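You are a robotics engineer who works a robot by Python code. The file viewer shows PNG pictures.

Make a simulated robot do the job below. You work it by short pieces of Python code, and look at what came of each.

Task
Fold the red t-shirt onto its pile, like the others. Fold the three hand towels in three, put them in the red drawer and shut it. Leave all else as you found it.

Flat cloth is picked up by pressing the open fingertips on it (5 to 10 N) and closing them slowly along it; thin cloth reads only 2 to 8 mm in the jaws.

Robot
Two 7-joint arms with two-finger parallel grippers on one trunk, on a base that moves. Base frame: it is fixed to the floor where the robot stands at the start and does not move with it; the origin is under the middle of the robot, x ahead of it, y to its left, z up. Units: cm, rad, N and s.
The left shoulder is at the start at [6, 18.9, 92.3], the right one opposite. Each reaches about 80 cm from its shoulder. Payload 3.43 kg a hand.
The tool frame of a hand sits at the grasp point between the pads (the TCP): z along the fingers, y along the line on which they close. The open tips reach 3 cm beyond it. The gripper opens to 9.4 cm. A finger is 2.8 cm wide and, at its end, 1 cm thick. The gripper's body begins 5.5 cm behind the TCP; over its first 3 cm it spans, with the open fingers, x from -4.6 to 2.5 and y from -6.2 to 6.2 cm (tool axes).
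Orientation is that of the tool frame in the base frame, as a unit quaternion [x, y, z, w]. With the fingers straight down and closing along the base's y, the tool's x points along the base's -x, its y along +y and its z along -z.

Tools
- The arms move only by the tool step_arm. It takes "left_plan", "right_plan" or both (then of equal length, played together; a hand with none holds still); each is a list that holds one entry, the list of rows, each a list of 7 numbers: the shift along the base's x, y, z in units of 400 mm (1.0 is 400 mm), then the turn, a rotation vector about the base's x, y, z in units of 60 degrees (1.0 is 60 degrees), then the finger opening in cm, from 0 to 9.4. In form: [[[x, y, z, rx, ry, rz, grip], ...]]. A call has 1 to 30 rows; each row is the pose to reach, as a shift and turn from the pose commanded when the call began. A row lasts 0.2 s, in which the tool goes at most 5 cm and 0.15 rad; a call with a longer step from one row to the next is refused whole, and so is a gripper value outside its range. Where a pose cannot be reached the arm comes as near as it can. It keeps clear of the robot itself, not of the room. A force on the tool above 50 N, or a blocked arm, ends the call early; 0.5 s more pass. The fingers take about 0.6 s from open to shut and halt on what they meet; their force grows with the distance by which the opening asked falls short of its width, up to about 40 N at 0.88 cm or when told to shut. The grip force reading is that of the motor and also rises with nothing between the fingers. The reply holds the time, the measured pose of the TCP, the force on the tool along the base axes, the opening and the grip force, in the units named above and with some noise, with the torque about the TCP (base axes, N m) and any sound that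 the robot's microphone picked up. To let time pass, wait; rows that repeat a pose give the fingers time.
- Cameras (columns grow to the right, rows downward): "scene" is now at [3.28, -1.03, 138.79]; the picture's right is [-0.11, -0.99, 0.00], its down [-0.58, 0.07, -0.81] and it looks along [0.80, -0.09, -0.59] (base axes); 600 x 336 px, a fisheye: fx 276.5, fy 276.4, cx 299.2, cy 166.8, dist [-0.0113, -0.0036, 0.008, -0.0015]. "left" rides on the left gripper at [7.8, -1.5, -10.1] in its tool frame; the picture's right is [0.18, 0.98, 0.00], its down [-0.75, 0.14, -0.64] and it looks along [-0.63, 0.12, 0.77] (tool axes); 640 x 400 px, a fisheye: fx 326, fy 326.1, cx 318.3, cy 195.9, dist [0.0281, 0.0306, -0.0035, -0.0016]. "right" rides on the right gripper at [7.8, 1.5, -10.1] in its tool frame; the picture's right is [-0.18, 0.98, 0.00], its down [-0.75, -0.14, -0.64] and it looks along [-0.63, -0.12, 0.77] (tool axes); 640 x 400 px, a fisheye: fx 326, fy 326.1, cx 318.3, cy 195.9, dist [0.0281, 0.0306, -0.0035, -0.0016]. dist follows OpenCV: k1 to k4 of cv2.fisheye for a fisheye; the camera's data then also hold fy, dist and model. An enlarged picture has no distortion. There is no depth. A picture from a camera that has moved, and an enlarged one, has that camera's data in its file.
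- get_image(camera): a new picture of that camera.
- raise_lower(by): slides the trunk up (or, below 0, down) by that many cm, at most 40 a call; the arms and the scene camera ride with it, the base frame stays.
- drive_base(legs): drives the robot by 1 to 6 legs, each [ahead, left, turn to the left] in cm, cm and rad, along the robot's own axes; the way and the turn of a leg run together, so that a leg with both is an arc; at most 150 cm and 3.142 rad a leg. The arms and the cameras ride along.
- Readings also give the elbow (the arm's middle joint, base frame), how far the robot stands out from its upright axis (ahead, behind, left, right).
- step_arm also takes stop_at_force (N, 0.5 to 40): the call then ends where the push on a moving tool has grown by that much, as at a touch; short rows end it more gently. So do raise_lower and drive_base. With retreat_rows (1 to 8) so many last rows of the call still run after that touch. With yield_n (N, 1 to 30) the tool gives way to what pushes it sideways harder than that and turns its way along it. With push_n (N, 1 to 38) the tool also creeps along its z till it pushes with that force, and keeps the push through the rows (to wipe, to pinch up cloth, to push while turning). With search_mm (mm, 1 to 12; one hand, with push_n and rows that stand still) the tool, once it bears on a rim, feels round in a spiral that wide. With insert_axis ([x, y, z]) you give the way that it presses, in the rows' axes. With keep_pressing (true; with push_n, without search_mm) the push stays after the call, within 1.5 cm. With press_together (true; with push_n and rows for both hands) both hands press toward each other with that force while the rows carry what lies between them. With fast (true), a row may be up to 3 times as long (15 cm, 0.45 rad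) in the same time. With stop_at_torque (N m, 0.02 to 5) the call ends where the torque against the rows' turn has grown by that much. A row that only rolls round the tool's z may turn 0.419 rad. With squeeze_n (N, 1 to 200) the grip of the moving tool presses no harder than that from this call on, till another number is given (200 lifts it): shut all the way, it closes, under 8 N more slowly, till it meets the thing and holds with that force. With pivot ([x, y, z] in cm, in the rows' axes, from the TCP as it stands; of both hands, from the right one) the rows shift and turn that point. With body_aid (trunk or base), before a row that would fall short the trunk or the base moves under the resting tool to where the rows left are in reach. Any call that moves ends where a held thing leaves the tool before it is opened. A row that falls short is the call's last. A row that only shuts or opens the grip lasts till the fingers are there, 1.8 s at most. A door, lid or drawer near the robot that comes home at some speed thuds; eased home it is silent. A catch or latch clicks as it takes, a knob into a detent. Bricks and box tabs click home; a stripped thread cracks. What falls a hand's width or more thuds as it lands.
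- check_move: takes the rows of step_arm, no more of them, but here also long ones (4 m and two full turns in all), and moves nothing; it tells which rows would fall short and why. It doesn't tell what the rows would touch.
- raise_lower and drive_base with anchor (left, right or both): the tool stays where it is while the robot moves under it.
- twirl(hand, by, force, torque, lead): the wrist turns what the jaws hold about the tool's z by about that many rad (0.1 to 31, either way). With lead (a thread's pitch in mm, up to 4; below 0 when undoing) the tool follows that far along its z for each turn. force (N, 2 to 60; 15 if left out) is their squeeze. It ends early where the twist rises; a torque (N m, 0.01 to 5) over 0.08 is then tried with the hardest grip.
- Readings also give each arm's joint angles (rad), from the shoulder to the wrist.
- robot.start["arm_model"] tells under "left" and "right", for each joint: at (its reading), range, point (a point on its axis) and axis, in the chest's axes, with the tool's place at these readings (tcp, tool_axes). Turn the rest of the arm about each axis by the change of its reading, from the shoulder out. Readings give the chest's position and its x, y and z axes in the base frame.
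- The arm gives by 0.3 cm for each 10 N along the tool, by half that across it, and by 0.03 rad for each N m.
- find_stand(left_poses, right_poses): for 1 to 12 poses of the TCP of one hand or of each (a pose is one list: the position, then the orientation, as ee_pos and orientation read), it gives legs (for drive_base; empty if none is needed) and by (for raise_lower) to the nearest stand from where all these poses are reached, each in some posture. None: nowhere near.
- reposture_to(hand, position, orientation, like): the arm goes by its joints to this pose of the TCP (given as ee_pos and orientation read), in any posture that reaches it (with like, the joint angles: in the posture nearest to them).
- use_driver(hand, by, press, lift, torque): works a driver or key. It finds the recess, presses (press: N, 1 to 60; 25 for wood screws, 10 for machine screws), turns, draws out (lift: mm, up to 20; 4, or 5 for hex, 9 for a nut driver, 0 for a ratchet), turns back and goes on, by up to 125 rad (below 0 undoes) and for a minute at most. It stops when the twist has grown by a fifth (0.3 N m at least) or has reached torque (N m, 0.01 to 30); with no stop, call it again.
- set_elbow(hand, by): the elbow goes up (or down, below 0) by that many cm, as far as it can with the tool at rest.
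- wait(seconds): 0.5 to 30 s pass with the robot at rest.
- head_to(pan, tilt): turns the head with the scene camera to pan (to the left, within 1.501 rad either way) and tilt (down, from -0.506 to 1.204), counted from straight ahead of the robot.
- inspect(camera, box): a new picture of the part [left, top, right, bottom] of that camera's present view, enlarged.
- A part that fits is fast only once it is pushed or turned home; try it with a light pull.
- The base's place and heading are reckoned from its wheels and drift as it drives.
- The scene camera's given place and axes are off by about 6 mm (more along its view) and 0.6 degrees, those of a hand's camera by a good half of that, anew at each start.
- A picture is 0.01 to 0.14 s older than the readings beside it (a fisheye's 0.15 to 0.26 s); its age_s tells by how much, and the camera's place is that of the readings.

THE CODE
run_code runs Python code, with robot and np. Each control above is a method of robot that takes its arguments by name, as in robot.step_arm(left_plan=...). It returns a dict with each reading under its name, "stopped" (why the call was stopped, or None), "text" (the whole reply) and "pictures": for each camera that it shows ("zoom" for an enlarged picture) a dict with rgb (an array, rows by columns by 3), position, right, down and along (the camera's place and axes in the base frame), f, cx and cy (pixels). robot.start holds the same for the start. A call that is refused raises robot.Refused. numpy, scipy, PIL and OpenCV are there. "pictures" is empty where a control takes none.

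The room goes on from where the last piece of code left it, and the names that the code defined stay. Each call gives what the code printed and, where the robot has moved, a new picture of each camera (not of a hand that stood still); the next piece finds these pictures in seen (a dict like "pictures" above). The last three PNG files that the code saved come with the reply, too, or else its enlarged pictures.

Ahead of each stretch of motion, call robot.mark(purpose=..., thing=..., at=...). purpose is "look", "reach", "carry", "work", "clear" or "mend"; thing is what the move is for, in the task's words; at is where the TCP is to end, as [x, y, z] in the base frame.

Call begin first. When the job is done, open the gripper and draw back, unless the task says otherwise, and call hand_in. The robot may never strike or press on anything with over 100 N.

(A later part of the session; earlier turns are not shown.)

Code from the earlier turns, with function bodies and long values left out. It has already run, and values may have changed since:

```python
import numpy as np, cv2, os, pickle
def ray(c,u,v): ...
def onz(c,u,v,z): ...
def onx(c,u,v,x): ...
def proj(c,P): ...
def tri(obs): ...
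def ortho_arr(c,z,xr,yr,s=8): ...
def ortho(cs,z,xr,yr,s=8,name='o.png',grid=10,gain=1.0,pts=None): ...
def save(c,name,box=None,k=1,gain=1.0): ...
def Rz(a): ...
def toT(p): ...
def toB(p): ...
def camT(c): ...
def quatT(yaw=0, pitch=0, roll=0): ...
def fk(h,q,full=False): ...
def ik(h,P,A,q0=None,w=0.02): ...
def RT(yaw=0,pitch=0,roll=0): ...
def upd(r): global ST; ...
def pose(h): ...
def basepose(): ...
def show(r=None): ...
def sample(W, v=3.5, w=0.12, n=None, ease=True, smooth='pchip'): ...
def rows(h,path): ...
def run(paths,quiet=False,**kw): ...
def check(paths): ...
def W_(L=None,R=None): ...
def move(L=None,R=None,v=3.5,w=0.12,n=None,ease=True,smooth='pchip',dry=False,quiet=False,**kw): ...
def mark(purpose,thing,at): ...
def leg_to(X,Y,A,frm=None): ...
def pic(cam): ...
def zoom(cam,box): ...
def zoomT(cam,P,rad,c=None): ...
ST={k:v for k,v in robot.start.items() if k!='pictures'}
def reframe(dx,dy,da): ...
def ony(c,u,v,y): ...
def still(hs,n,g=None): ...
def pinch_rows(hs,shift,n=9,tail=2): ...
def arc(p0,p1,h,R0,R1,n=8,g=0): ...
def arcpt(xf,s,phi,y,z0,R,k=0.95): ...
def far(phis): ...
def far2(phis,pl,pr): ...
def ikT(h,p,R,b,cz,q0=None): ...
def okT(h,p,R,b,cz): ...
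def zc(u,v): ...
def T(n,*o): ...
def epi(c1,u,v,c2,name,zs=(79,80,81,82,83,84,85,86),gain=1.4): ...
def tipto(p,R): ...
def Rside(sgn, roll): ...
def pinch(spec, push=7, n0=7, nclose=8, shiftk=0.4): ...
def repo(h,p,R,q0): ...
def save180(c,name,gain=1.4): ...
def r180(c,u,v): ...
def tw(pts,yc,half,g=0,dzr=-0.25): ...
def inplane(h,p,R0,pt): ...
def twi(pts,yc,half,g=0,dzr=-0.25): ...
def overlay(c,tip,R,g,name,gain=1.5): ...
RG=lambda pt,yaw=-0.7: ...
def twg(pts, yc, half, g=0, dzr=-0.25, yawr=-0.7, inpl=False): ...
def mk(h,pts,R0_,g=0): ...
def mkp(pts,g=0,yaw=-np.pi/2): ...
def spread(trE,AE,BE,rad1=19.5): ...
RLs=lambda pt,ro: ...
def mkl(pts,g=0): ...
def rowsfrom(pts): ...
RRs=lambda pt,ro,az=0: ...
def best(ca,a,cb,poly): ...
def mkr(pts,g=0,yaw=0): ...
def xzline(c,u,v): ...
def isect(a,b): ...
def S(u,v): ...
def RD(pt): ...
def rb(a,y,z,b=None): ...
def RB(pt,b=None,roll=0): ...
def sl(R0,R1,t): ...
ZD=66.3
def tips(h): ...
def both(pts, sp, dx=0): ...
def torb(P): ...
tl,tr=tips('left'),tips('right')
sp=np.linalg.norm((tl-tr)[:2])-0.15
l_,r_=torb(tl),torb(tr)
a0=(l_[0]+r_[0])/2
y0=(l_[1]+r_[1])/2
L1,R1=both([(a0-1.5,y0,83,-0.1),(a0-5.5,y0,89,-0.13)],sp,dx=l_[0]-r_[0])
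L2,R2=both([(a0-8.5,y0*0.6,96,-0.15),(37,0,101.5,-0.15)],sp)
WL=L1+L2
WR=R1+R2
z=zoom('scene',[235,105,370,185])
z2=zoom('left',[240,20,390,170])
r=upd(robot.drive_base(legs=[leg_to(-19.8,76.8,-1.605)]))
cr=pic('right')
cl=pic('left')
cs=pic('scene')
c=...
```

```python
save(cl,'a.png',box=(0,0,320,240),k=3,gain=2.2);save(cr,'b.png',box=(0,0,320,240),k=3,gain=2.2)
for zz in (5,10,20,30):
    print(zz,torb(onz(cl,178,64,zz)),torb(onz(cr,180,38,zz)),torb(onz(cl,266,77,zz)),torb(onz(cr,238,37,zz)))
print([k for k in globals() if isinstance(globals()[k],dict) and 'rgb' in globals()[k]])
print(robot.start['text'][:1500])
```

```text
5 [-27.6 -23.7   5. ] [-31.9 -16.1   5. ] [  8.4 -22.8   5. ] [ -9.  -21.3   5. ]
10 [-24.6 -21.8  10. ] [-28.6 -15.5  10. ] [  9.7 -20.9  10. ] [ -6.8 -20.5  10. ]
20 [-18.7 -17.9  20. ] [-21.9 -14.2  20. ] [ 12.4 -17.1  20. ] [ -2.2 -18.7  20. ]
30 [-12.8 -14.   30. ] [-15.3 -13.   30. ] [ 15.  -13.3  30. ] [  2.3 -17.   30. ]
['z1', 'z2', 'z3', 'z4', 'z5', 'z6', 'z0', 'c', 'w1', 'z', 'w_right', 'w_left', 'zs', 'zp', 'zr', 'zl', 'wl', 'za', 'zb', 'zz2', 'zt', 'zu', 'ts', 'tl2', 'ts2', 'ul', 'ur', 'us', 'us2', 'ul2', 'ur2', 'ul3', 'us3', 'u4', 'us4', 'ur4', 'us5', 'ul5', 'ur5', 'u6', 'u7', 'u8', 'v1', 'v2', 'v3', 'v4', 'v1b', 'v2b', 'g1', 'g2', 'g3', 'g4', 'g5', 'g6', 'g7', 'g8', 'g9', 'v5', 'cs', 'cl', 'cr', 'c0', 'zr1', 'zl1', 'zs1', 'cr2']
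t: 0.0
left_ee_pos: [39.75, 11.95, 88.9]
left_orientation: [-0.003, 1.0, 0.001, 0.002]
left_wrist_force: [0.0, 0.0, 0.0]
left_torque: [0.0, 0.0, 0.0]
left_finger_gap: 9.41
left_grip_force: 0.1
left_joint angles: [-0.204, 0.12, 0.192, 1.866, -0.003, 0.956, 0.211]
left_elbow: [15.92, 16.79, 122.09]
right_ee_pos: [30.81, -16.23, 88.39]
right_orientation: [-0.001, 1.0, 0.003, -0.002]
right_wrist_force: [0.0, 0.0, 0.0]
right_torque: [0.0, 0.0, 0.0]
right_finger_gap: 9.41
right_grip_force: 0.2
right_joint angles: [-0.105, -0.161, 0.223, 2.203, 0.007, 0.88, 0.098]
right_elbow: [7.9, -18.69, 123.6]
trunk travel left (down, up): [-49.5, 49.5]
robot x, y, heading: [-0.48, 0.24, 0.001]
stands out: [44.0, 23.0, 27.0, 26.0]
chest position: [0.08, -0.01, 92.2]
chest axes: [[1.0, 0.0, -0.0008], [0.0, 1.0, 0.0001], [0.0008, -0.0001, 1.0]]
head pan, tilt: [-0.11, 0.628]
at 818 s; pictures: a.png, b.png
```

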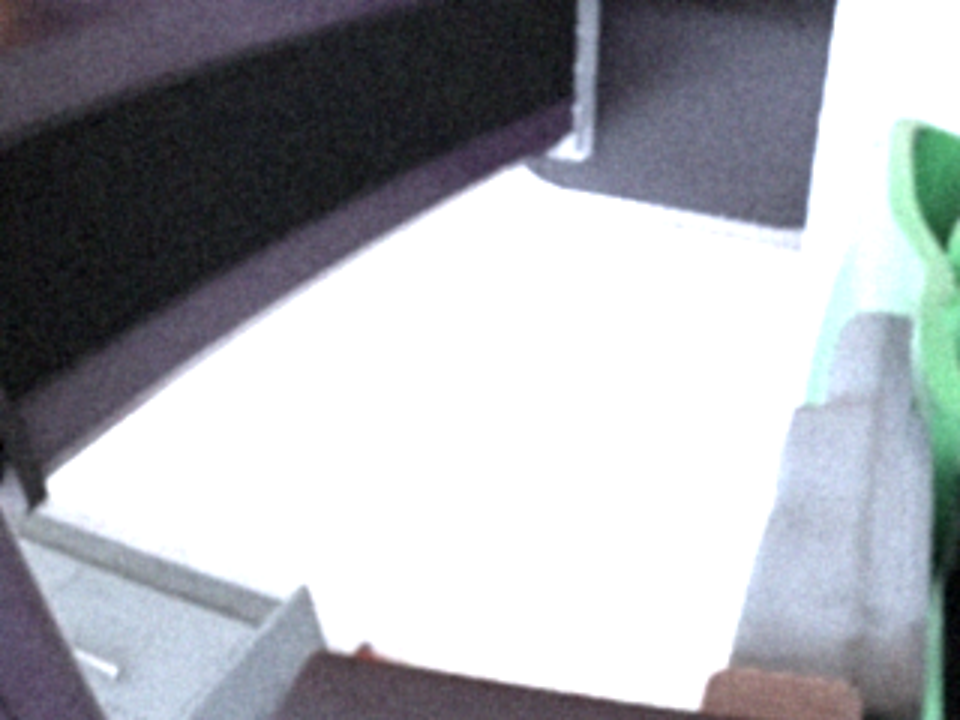

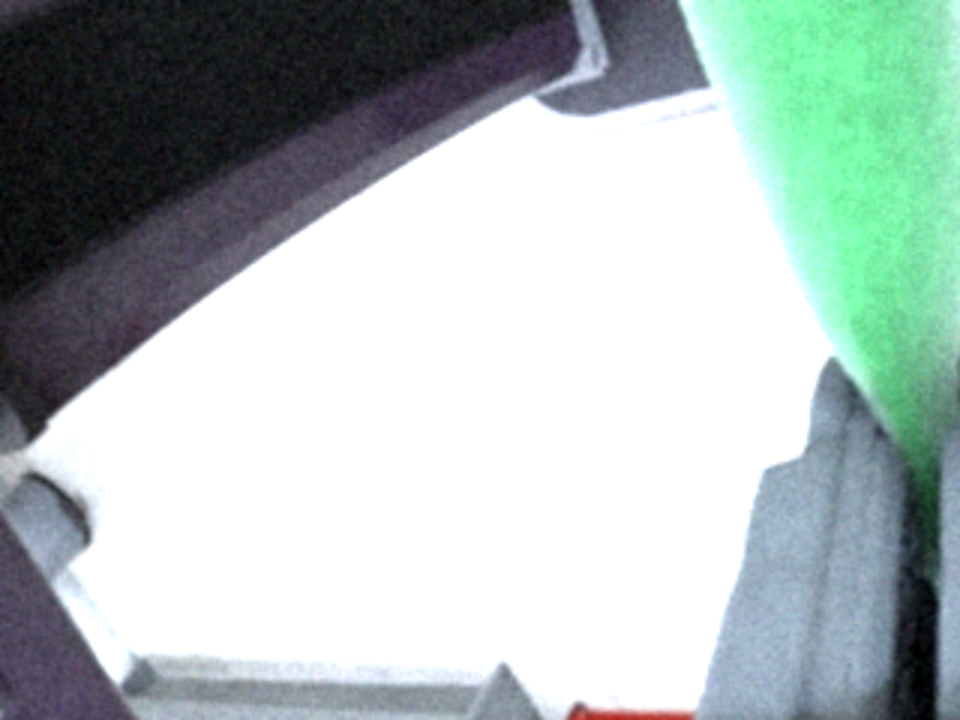

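```python
yc=0.5
P1=[(35.5,yc*0.5,92,-0.2),(33.7,yc,83,-0.25),(32.8,yc,78.4,-0.27),(34.4,yc,75.4,-0.27),(38.6,yc,71.4,-0.23),(42.4,yc,68.3,-0.22)]
WL,WR=both(P1,sp)
c=move(L=WL,R=WR,v=2.0,dry=True);print(c['text'][:200])
if 'every row' in c['text']:
    mark('carry','green hand towel',WL[-1][0])
    r=move(L=WL,R=WR,v=2.0)
    z=zoom('scene',[235,115,365,215]);save(z,'a.png',gain=1.4)
```

```text
21 rows: every row is in reach
every row is in reach
left p [-10.55  33.58  71.36] z-ax [ 0.01  0.22 -0.98] y-ax [-0.03 -0.98 -0.22] F [-0.4  0.5 -0.8] gap 0.97 gf 35.0
right p [-31.62  34.25  71.07] z-ax [ 0.    0.22 -0.98] y-ax [-0.03 -0.97 -0.22] F [ 0.  0. -1.] gap 0.9 gf 36.2
t 822.7 base [-20.33  76.92  -1.6 ] chest z 121.53
  > left joints allow a turn about the tool's z of: [1.571, -4.363]
  > right joints allow a turn about the tool's z of: [1.222, -4.712]
  > stops so far: 1
at 823 s; pictures: scene, right, left, a.png
```

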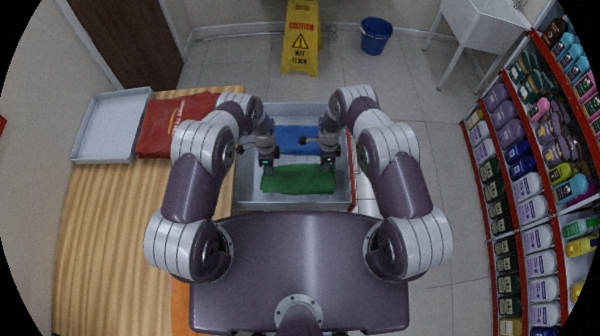

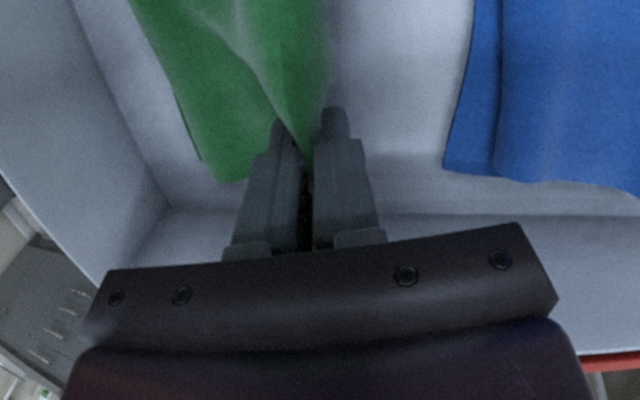

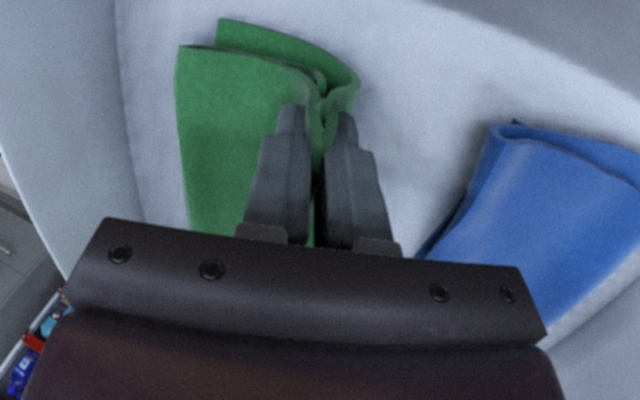

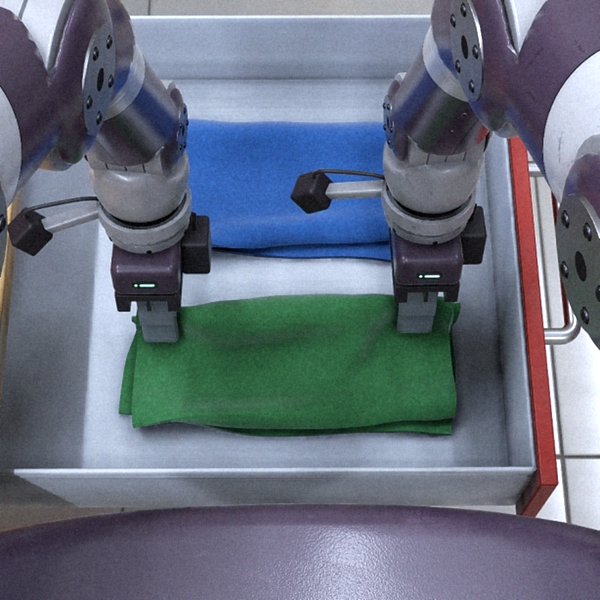

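```python
P2=[(43.0,yc,68.2,-0.22,2.2),(44.0,yc,68.4,-0.2,4.6),(44.6,yc,70.2,-0.17,5.0),(44.8,yc,76,-0.14,5.4),(44.5,1.0,86,-0.1,5.6),(44,3.5,93,-0.1,5.8),(43.5,7,94,-0.1,6)]
WL,WR=both(P2,sp)
c=move(L=WL,R=WR,v=3,dry=True);print(c['text'][:200])
mark('clear','green hand towel',WL[-1][0])
if 'every row' in c['text']:
    r=move(L=WL[:2],R=WR[:2],n=5,ease=False,quiet=True)
    r=move(L=WL[2:],R=WR[2:],v=3)
z=zoom('scene',[235,115,365,215]);save(z,'a.png',gain=1.4)
```

```text
14 rows: every row is in reach
every row is in reach
left p [-4.06 32.64 97.12] z-ax [-0.    0.1  -0.99] y-ax [-0.03 -0.99 -0.1 ] F [0.1 0.3 0. ] gap 5.84 gf 0.0
right p [-25.16  33.24  96.86] z-ax [ 0.01  0.1  -1.  ] y-ax [-0.03 -1.   -0.1 ] F [ 0.1 -0.1 -0.6] gap 6.05 gf 0.0
t 827.6 base [-20.33  76.92  -1.6 ] chest z 121.54
  > left joints allow a turn about the tool's z of: [1.396, -4.538]
  > right joints allow a turn about the tool's z of: [1.047, -4.887]
  > stops so far: 1
at 828 s; pictures: scene, right, left, a.png
```

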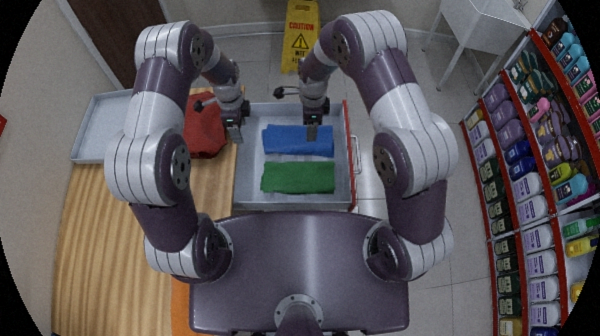

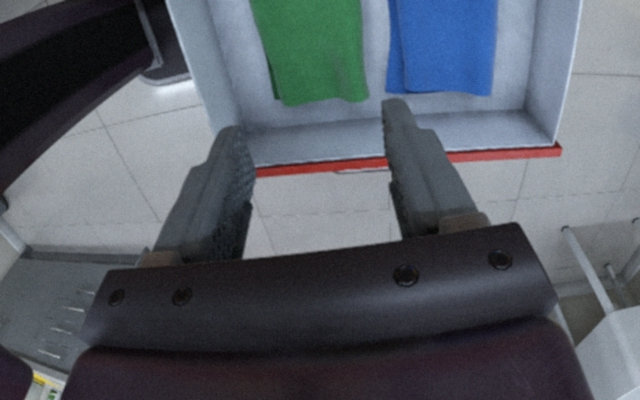

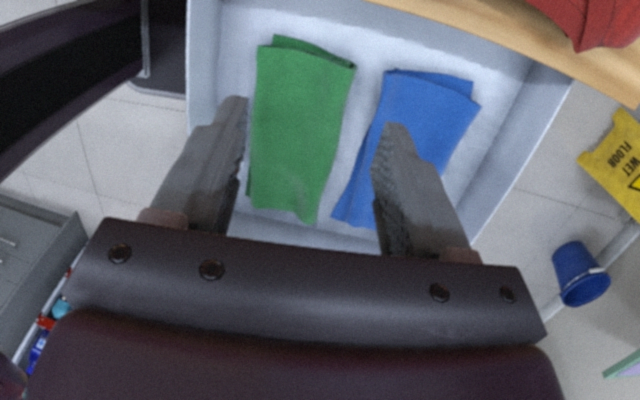

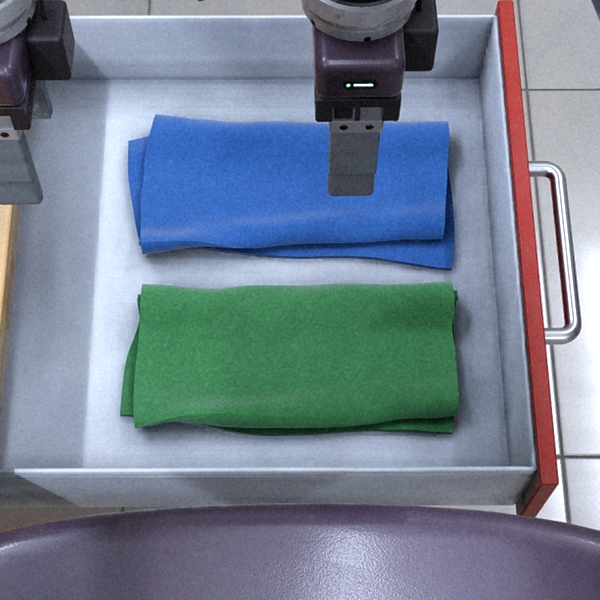

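```python
for n,u,v in (('far L',142,285),('far R',454,283),('near L',135,427),('near R',453,432),('far mid',290,286),('near mid',290,435)):
    print(n,torb(onz(z,u,v,ZD+0.8)))
B_green=basepose().copy()
mark('reach','orange hand towel',(17,90,97))
r=upd(robot.drive_base(legs=[leg_to(-27,83,0)]));show(r)
cr=pic('right');cl=pic('left');cs=pic('scene')
ortho([cl],79.3,(0,28),(84,114),s=26,name='a.png',grid=5,gain=1.2)
ortho([cr],79.3,(0,28),(68,92),s=26,name='b.png',grid=5,gain=1.2)
z=zoom('scene',[215,130,335,215]);save(z,'c.png',gain=1.2)
```

```text
far L [46.  13.6 67.1]
far R [ 46.  -13.4  67.1]
near L [33.1 13.5 67.1]
near R [ 32.5 -12.6  67.1]
far mid [45.8  0.8 67.1]
near mid [32.3  0.8 67.1]
left p [ 17.15 100.12  97.12] z-ax [-0.1  -0.01 -0.99] y-ax [ 0.99  0.   -0.1 ] F [-0.1  0.  -0.4] gap 5.84 gf 0.0
right p [17.18 79.04 96.86] z-ax [-0.1  0.  -1. ] y-ax [ 1.   0.  -0.1] F [ 0.   0.  -0.7] gap 6.05 gf 0.1
t 831.8 base [-26.49  83.05   0.  ] chest z 121.53
  > stops so far: 1
at 832 s; pictures: scene, right, left, a.png, b.png, c.png
```

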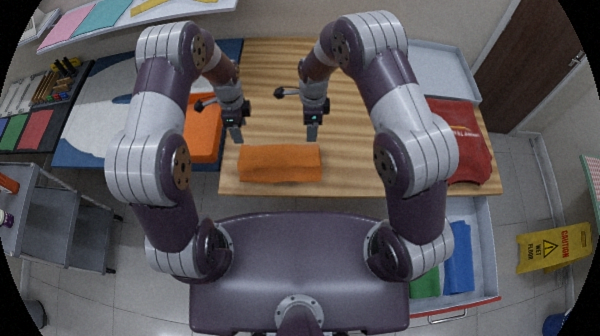

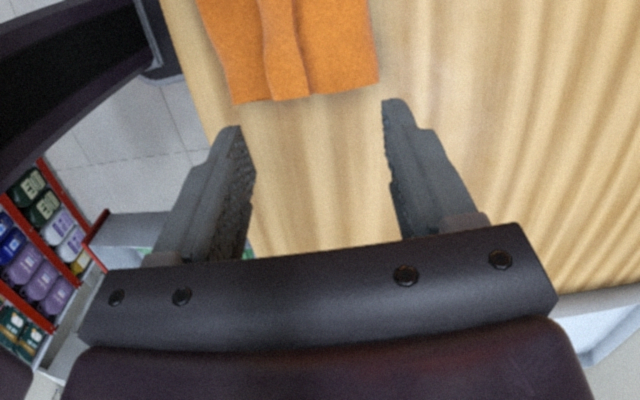

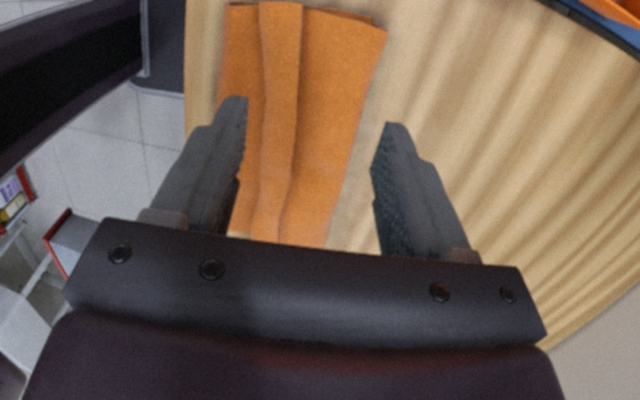

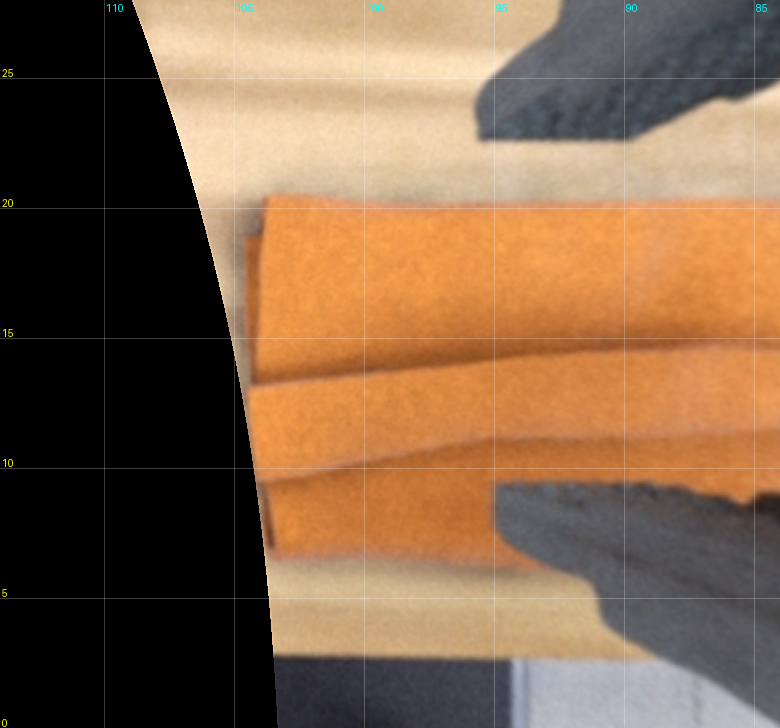

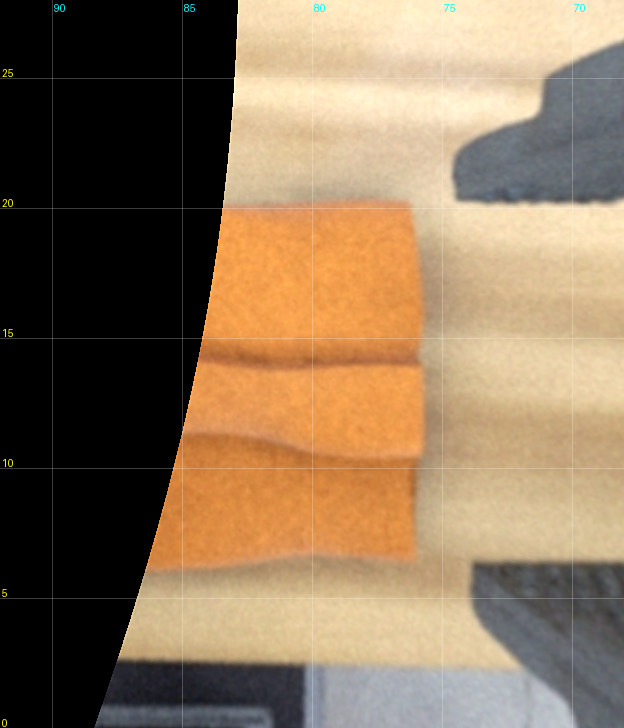

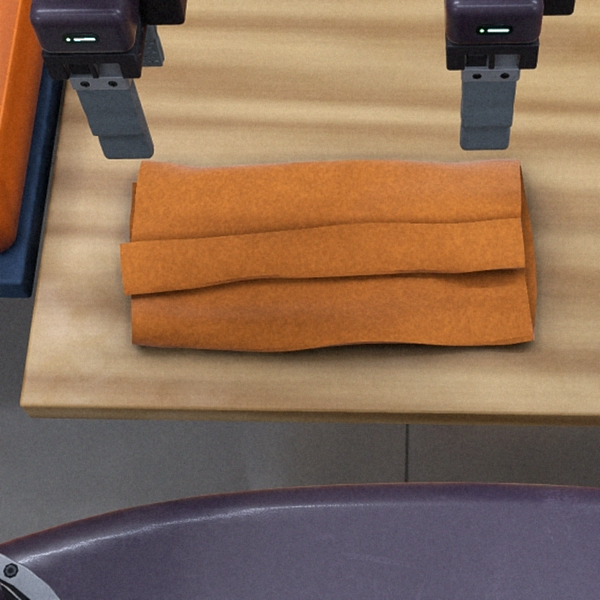

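```python
WL=mkp([(17.9,100.5,85,-0.1,5.6),(18.15,100.7,80.1,-0.1,5.6)]);WR=mkp([(17.6,79.6,85,-0.1,6.1),(17.75,79.8,80.0,-0.1,6.1)])
c=move(L=WL,R=WR,dry=True);print(c['text'][:200])
mark('reach','orange hand towel',WL[-1][0])
if 'every row' in c['text']: r=move(L=WL,R=WR,v=3)
```

```text
7 rows: every row is in reach
every row is in reach
left p [ 18.38 100.63  83.02] z-ax [-0.1   0.   -0.99] y-ax [ 0.99 -0.   -0.1 ] F [-0.2 -0.3 -0.3] gap 5.54 gf 0.0
right p [18.01 79.75 83.04] z-ax [-0.1   0.   -0.99] y-ax [ 0.99  0.   -0.1 ] F [-0.4  0.4  0.6] gap 6.05 gf 0.1
t 833.5 base [-26.48  83.04  -0.  ] chest z 121.54
  > left joints allow a turn about the tool's z of: [1.396, -4.538]
  > right joints allow a turn about the tool's z of: [1.047, -4.887]
  > stops so far: 1
at 834 s; pictures: scene, right, left
```

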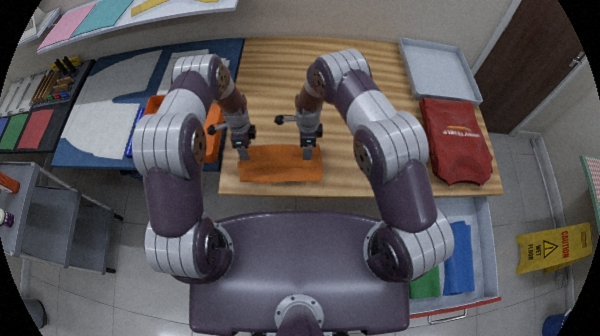

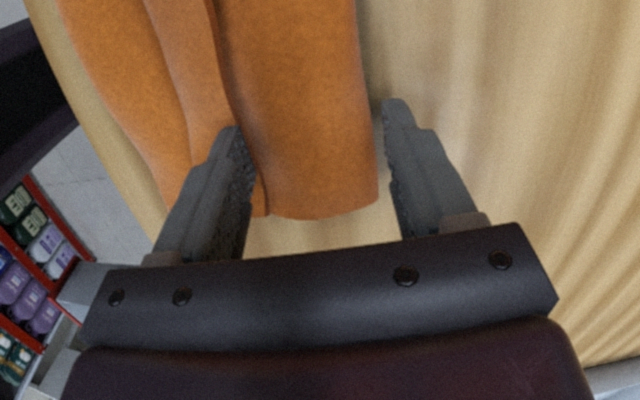

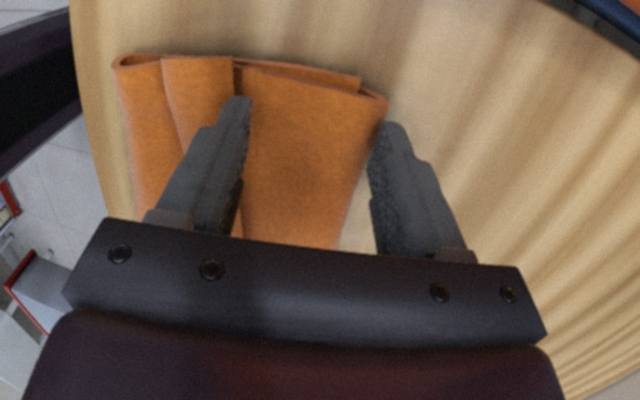

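```python
zr=zoom('right',[170,60,330,230]);save(zr,'a.png',gain=1.3)
zl=zoom('left',[100,30,400,150]);save(zl,'b.png',gain=1.3)
z=zoom('scene',[285,135,335,190]);save(z,'c.png',gain=1.2)
cr=pic('right')
for u,v in ((213,0),(228,100),(262,180),(268,210)):print(np.round(onz(cr,u,v,80.1),1))
```

```text
[14.8 87.1 80.1]
[14.1 82.7 80.1]
[14.4 78.1 80.1]
[14.1 76.  80.1]
at 834 s; pictures: a.png, b.png, c.png
```

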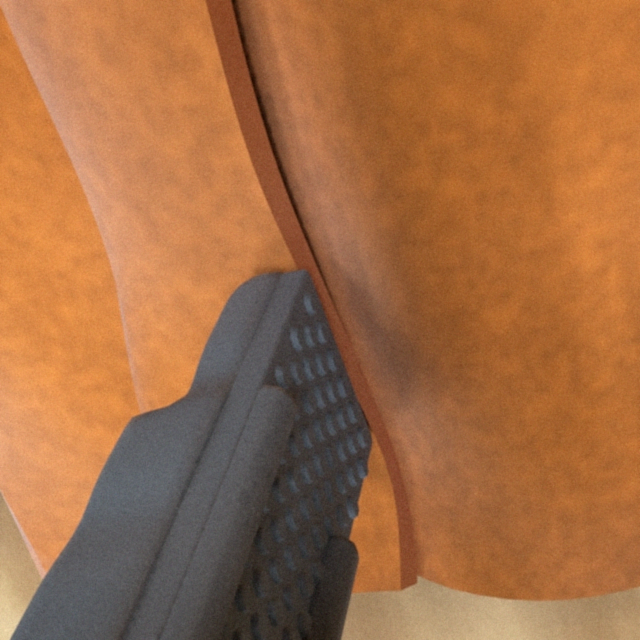

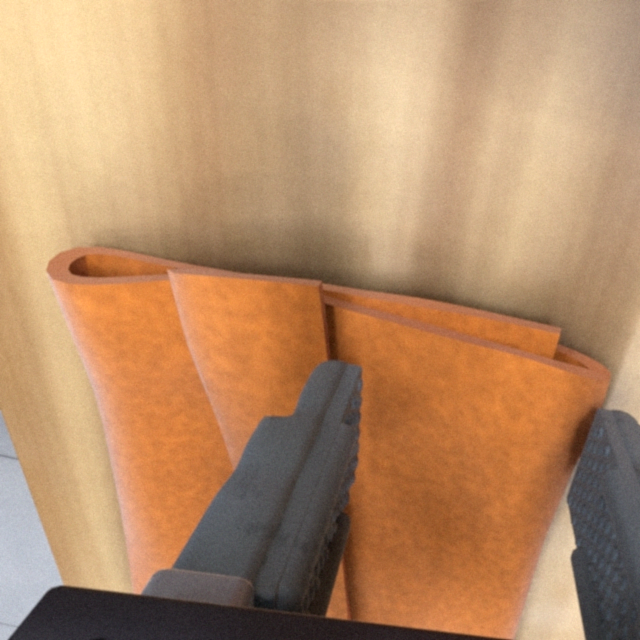

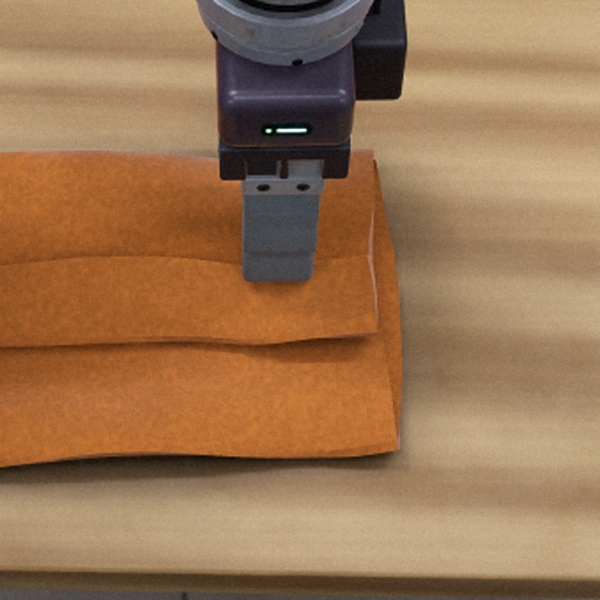

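```python
r=pinch({'left':[-1,0,0],'right':[-1,0,0]},push=7)
zr=zoom('right',[220,40,400,220]);save(zr,'a.png',gain=1.3)
zl=zoom('left',[200,30,400,180]);save(zl,'b.png',gain=1.3)
```

```text
left p [ 16.18 100.59  82.35] z-ax [-0.1 -0.  -1. ] y-ax [ 1.   0.  -0.1] F [ 1.7 -1.6  5.6] gap 1.28 gf 40.3
right p [15.66 79.8  82.32] z-ax [-0.1  0.  -1. ] y-ax [ 1.   0.  -0.1] F [ 1.7 -0.3  9.4] gap 1.03 gf 39.7
t 837.4 base [-26.48  83.04  -0.  ] chest z 121.52
  > left joints allow a turn about the tool's z of: [1.396, -4.538]
  > right joints allow a turn about the tool's z of: [1.047, -4.887]
  > stops so far: 1
at 837 s; pictures: scene, right, left, a.png, b.png
```

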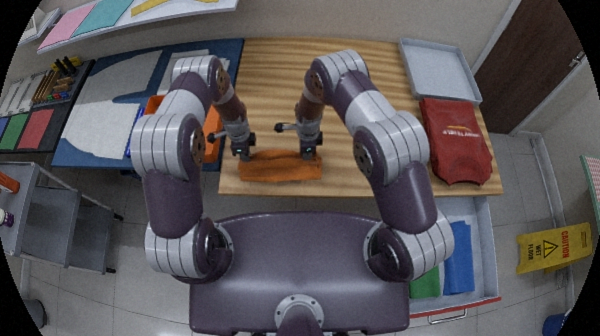

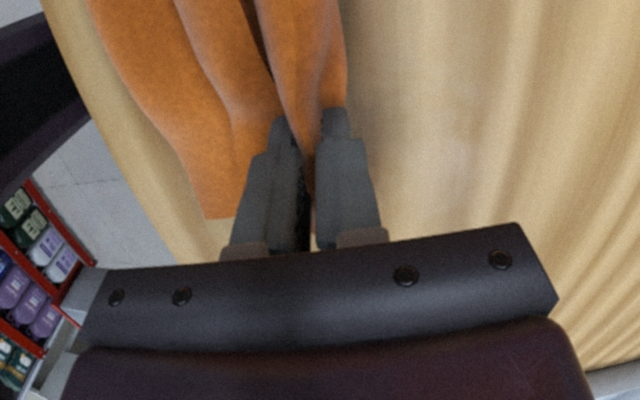

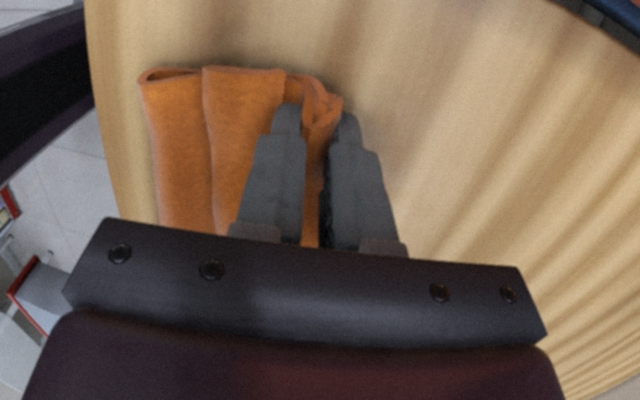

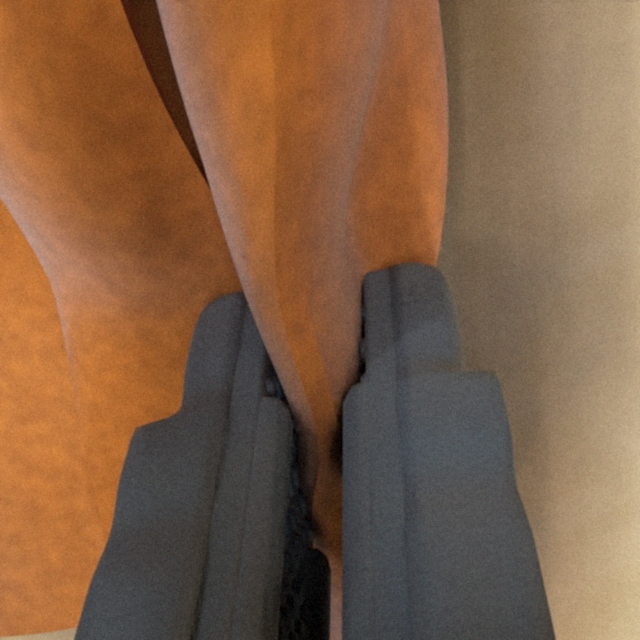

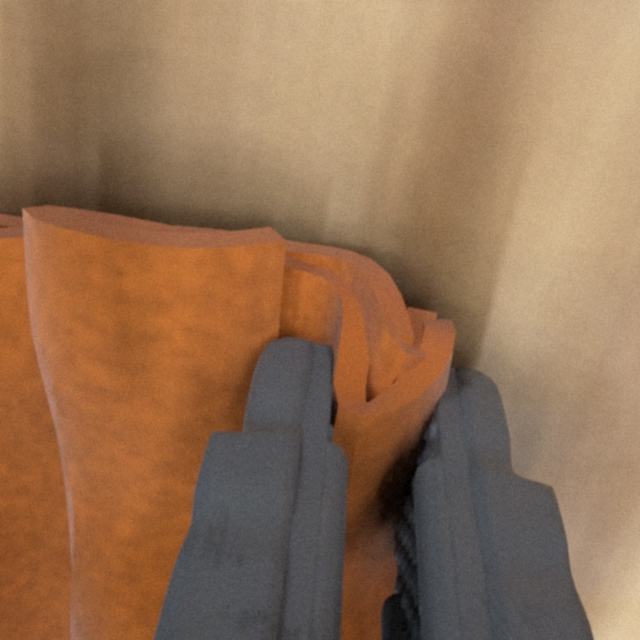

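```python
tl,tr=tips('left'),tips('right');sp=np.linalg.norm((tl-tr)[:2])
l_,r_=torb(tl),torb(tr);print(l_,r_,sp)
a0=(l_[0]+r_[0])/2;y0=(l_[1]+r_[1])/2
L1,R1=both([(a0-1.0,y0,83.3,-0.1),(a0-4.5,y0,89.5,-0.13)],sp,dx=l_[0]-r_[0])
L2,R2=both([(37.3,y0*0.6,96,-0.15),(37,0,101.5,-0.15)],sp)
WL=L1+L2;WR=R1+R2
c=move(L=WL,R=WR,v=2.5,dry=True);print(c['text'][:300])
if 'every row' in c['text']:
    mark('carry','orange hand towel',WL[-1][0])
    r=move(L=WL,R=WR,v=2.5)
z=zoom('scene',[235,105,370,185]);save(z,'a.png',gain=1.5)
z2=zoom('left',[230,10,400,180]);save(z2,'b.png',gain=1.3)
```

```text
[42.3 17.6 79.4] [41.9 -3.1 79.3] 20.782583618248992
13 rows: every row is in reach
every row is in reach
left p [ 10.93  93.37 104.3 ] z-ax [-0.15  0.   -0.99] y-ax [ 0.99  0.   -0.15] F [-0.4 -1.3 -0.8] gap 1.22 gf 38.7
right p [ 10.76  72.48 103.98] z-ax [-0.15 -0.   -0.99] y-ax [ 0.99 -0.01 -0.15] F [ 0.4  0.8 -1. ] gap 0.94 gf 36.0
t 840.9 base [-26.48  83.04  -0.  ] chest z 121.52
  > left joints allow a turn about the tool's z of: [1.571, -4.363]
  > right joints allow a turn about the tool's z of: [1.222, -4.712]
  > stops so far: 1
at 841 s; pictures: scene, right, left, a.png, b.png
```

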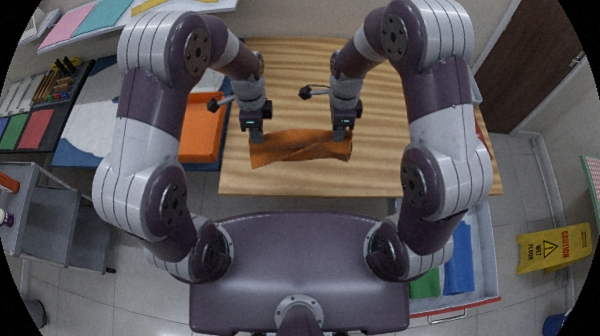

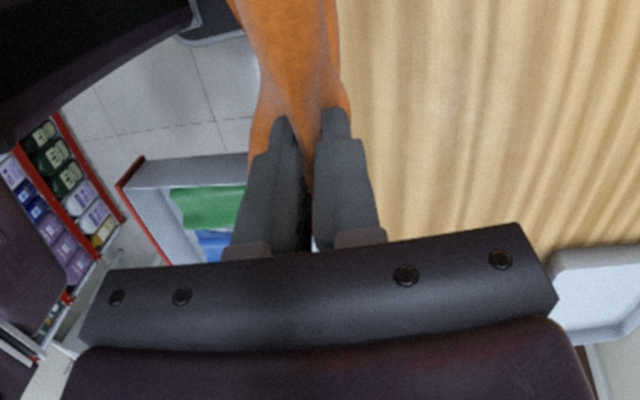

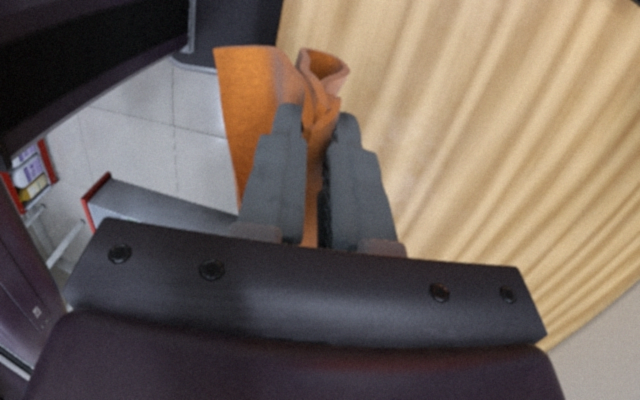

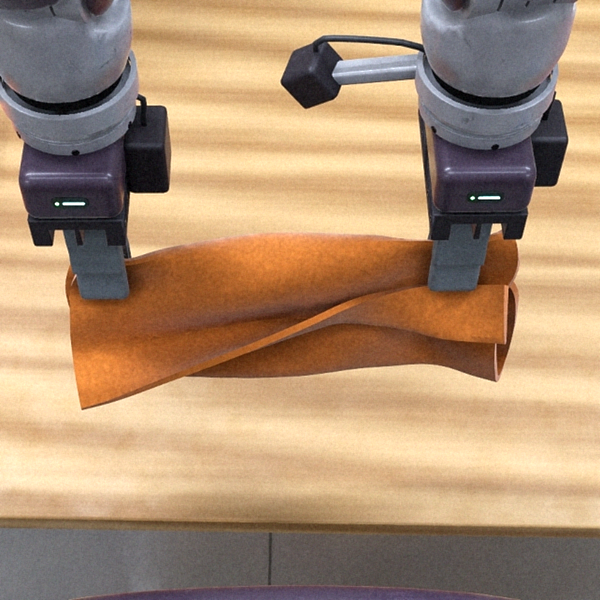

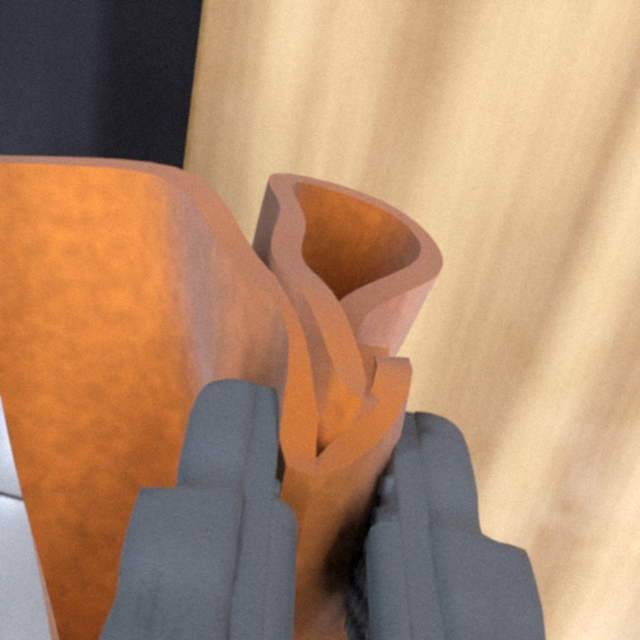

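```python
z=zoom('scene',[315,122,363,170]);save(z,'a.png',gain=1.7)
zr=zoom('right',[210,20,400,210]);save(zr,'b.png',gain=1.3)
print(ST['t'],ST['right_finger_gap'],ST['left_finger_gap'],tips('right'),tips('left'))
```

```text
840.9 0.94 1.22 [ 10.31  72.48 101.01] [ 10.48  93.38 101.33]
at 841 s; pictures: a.png, b.png
```

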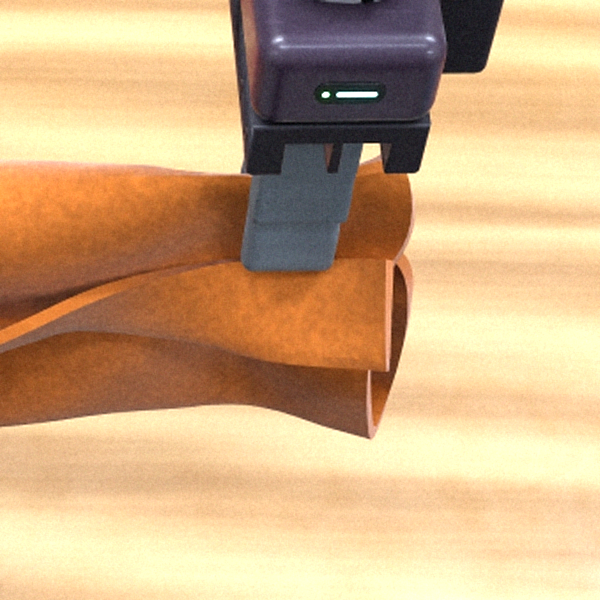

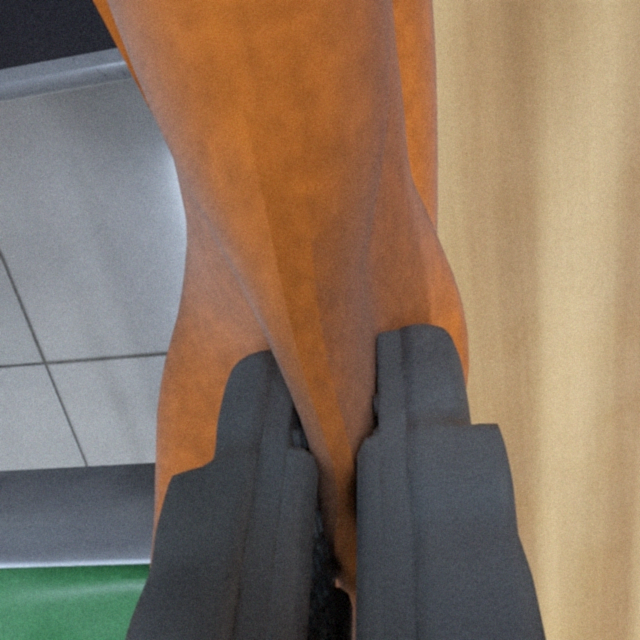

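```python
b=basepose()
for a,zz,pt in ((33,93,-0.5),(31,92,-0.55),(30,92,-0.6),(28,92,-0.65),(28,92,-0.75)):
    L_,R_=both([(a,0,zz,pt)],sp)
    print((a,zz,pt),okT('left',*L_[0][:2],b,121.5),okT('right',*R_[0][:2],b,121.5), move(L=L_,R=R_,dry=True,quiet=True)['text'][:80])
```

```text
5 rows: every row is in reach
(33, 93, -0.5) (np.True_, array([-0.22,  0.7 ,  0.41,  1.65,  0.14,  0.87, -1.47])) (np.True_, array([-0.22,  0.75,  0.33,  1.7 ,  0.14,  0.86,  1.67])) every row is in reach
6 rows: every row is in reach
(31, 92, -0.55) (np.True_, array([-0.22,  0.72,  0.44,  1.66,  0.15,  0.87, -1.48])) (np.True_, array([-0.22,  0.77,  0.35,  1.72,  0.16,  0.85,  1.66])) every row is in reach
6 rows: every row is in reach
(30, 92, -0.6) (np.True_, array([-0.22,  0.74,  0.44,  1.65,  0.16,  0.91, -1.48])) (np.True_, array([-0.22,  0.79,  0.35,  1.71,  0.16,  0.89,  1.65])) every row is in reach
7 rows: every row is in reach
(28, 92, -0.65) (np.True_, array([-0.23,  0.73,  0.46,  1.67,  0.17,  0.92, -1.49])) (np.True_, array([-0.23,  0.79,  0.36,  1.74,  0.18,  0.89,  1.64])) every row is in reach
8 rows: right hand would fall short: row 8 (row 8: joint 6 at its end (1 is at the shoulder); short by 0.4 cm and 0.035 rad; the last pose is in reach with the trunk moved by 5.0 cm; with body_aid the robot looks for a place from which the rows are in reach)
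(28, 92, -0.75) (np.False_, array([-0.22,  1.14, -0.22,  2.  ,  0.18,  0.95, -1.51])) (np.False_, array([-0.22,  1.15, -0.21,  1.99,  0.18,  0.95,  1.63])) right hand would fall short: row 8 (row 8: joint 6 at its end (1 is at the shoul
at 841 s; pictures: scene
```

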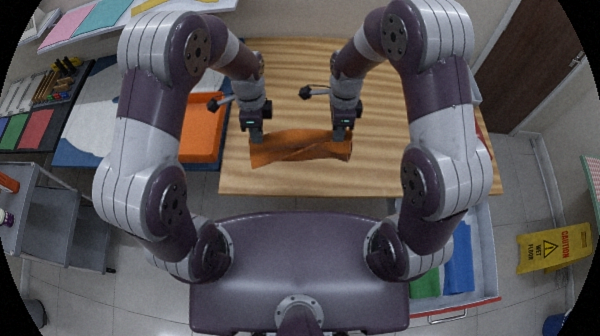

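```python
WL,WR=both([(31.5,0,93,-0.54)],sp)
mark('carry','orange hand towel',WL[-1][0])
r=move(L=WL,R=WR,v=4,w=0.14)
z=zoom('scene',[235,120,370,200]);save(z,'a.png',gain=1.5)
```

```text
left p [ 6.54 93.43 95.7 ] z-ax [-0.51 -0.   -0.86] y-ax [ 0.86 -0.   -0.51] F [-0.7 -1.6 -2. ] gap 1.18 gf 35.6
right p [ 6.5  72.64 95.43] z-ax [-0.52 -0.   -0.86] y-ax [ 0.86 -0.   -0.52] F [-0.1  0.5 -0.8] gap 0.9 gf 34.7
t 842.9 base [-26.48  83.04  -0.  ] chest z 121.52
  > left joints allow a turn about the tool's z of: [1.396, -4.363]
  > right joints allow a turn about the tool's z of: [1.222, -4.538]
  > stops so far: 1
at 844 s; pictures: scene, right, left, a.png
```

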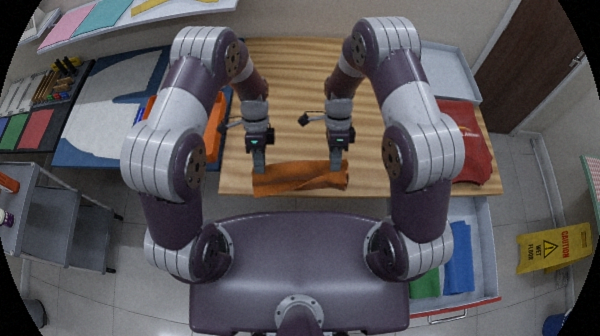

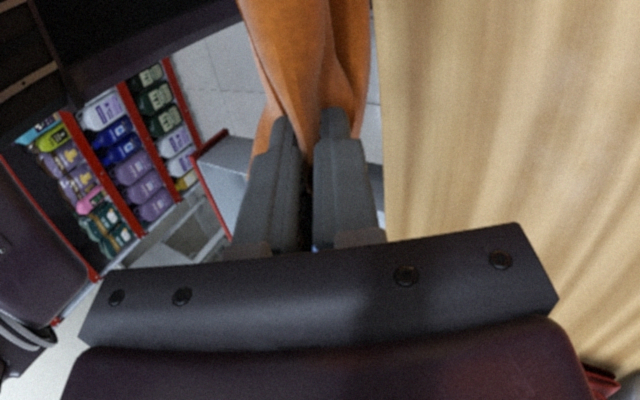

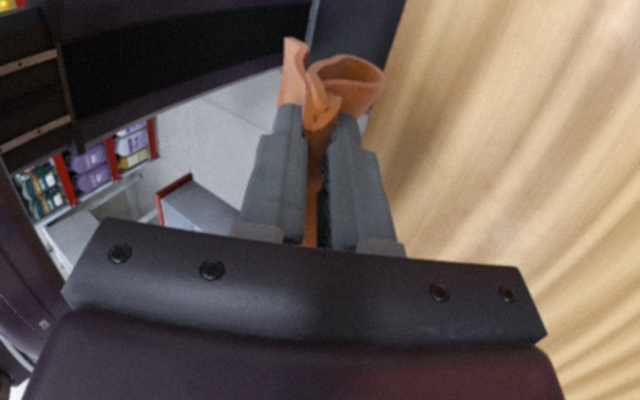

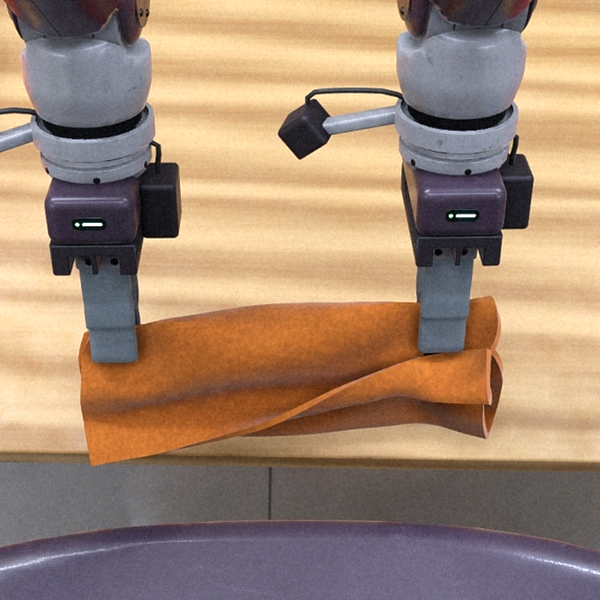

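```python
z=zoom('scene',[318,155,356,193]);save(z,'a.png',gain=1.7)
zl=zoom('left',[250,20,400,170]);save(zl,'b.png',gain=1.1)
```

```text
at 844 s; pictures: a.png, b.png
```

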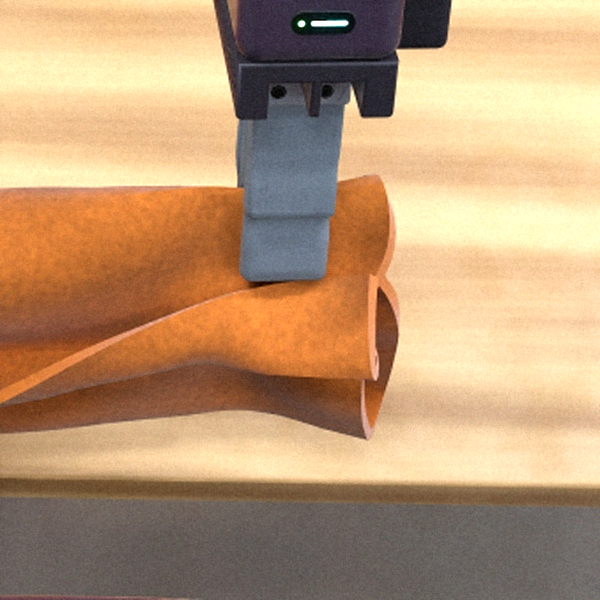

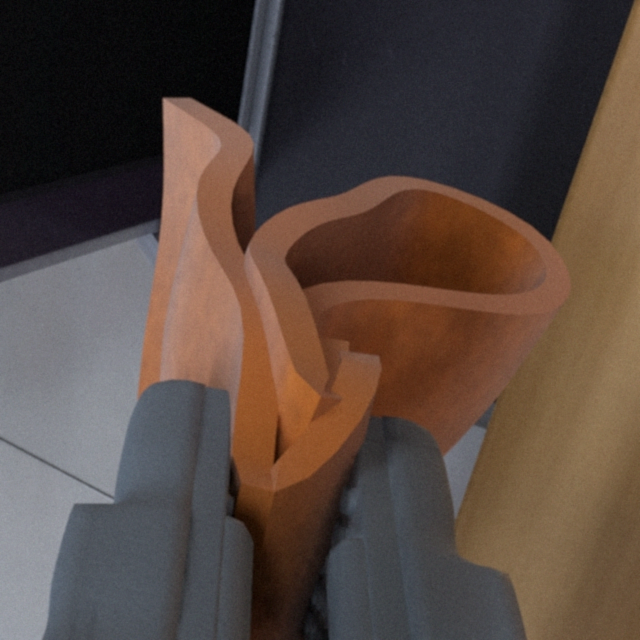

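```python
b=basepose()
for a,zz,pt in ((48,99,0.35),(50,99,0.45),(52,100,0.5),(54,100,0.6)):
    L_,R_=both([(a,0,zz,pt)],sp)
    print((a,zz,pt),okT('left',*L_[0][:2],b,121.5),okT('right',*R_[0][:2],b,121.5))
WL,WR=both([(42,0,95.5,-0.1),(54,0,100,0.5)],sp)
c=move(L=WL,R=WR,v=4.5,w=0.145,dry=True);print(c['text'][:200])
```

```text
(48, 99, 0.35) (np.True_, array([-0.25,  0.43,  0.39,  1.89, -0.73,  0.12, -0.61])) (np.True_, array([-0.24,  0.7 , -0.11,  2.18,  1.93, -0.09, -0.13]))
(50, 99, 0.45) (np.True_, array([-0.25,  0.2 ,  0.84,  1.59, -0.96,  0.13, -0.39])) (np.True_, array([-0.25,  0.54,  0.24,  1.99,  1.02, -0.12,  0.78]))
(52, 100, 0.5) (np.True_, array([-0.24,  0.18,  0.88,  1.51, -1.  ,  0.14, -0.37])) (np.True_, array([-0.24,  0.53,  0.27,  1.93,  0.99, -0.14,  0.8 ]))
(54, 100, 0.6) (np.True_, array([-0.24,  0.03,  1.23,  1.23, -1.12,  0.15, -0.26])) (np.True_, array([-0.24,  0.4 ,  0.57,  1.73,  0.74, -0.2 ,  1.04]))
10 rows: every row is in reach
every row is in reach
at 844 s; pictures: scene
```

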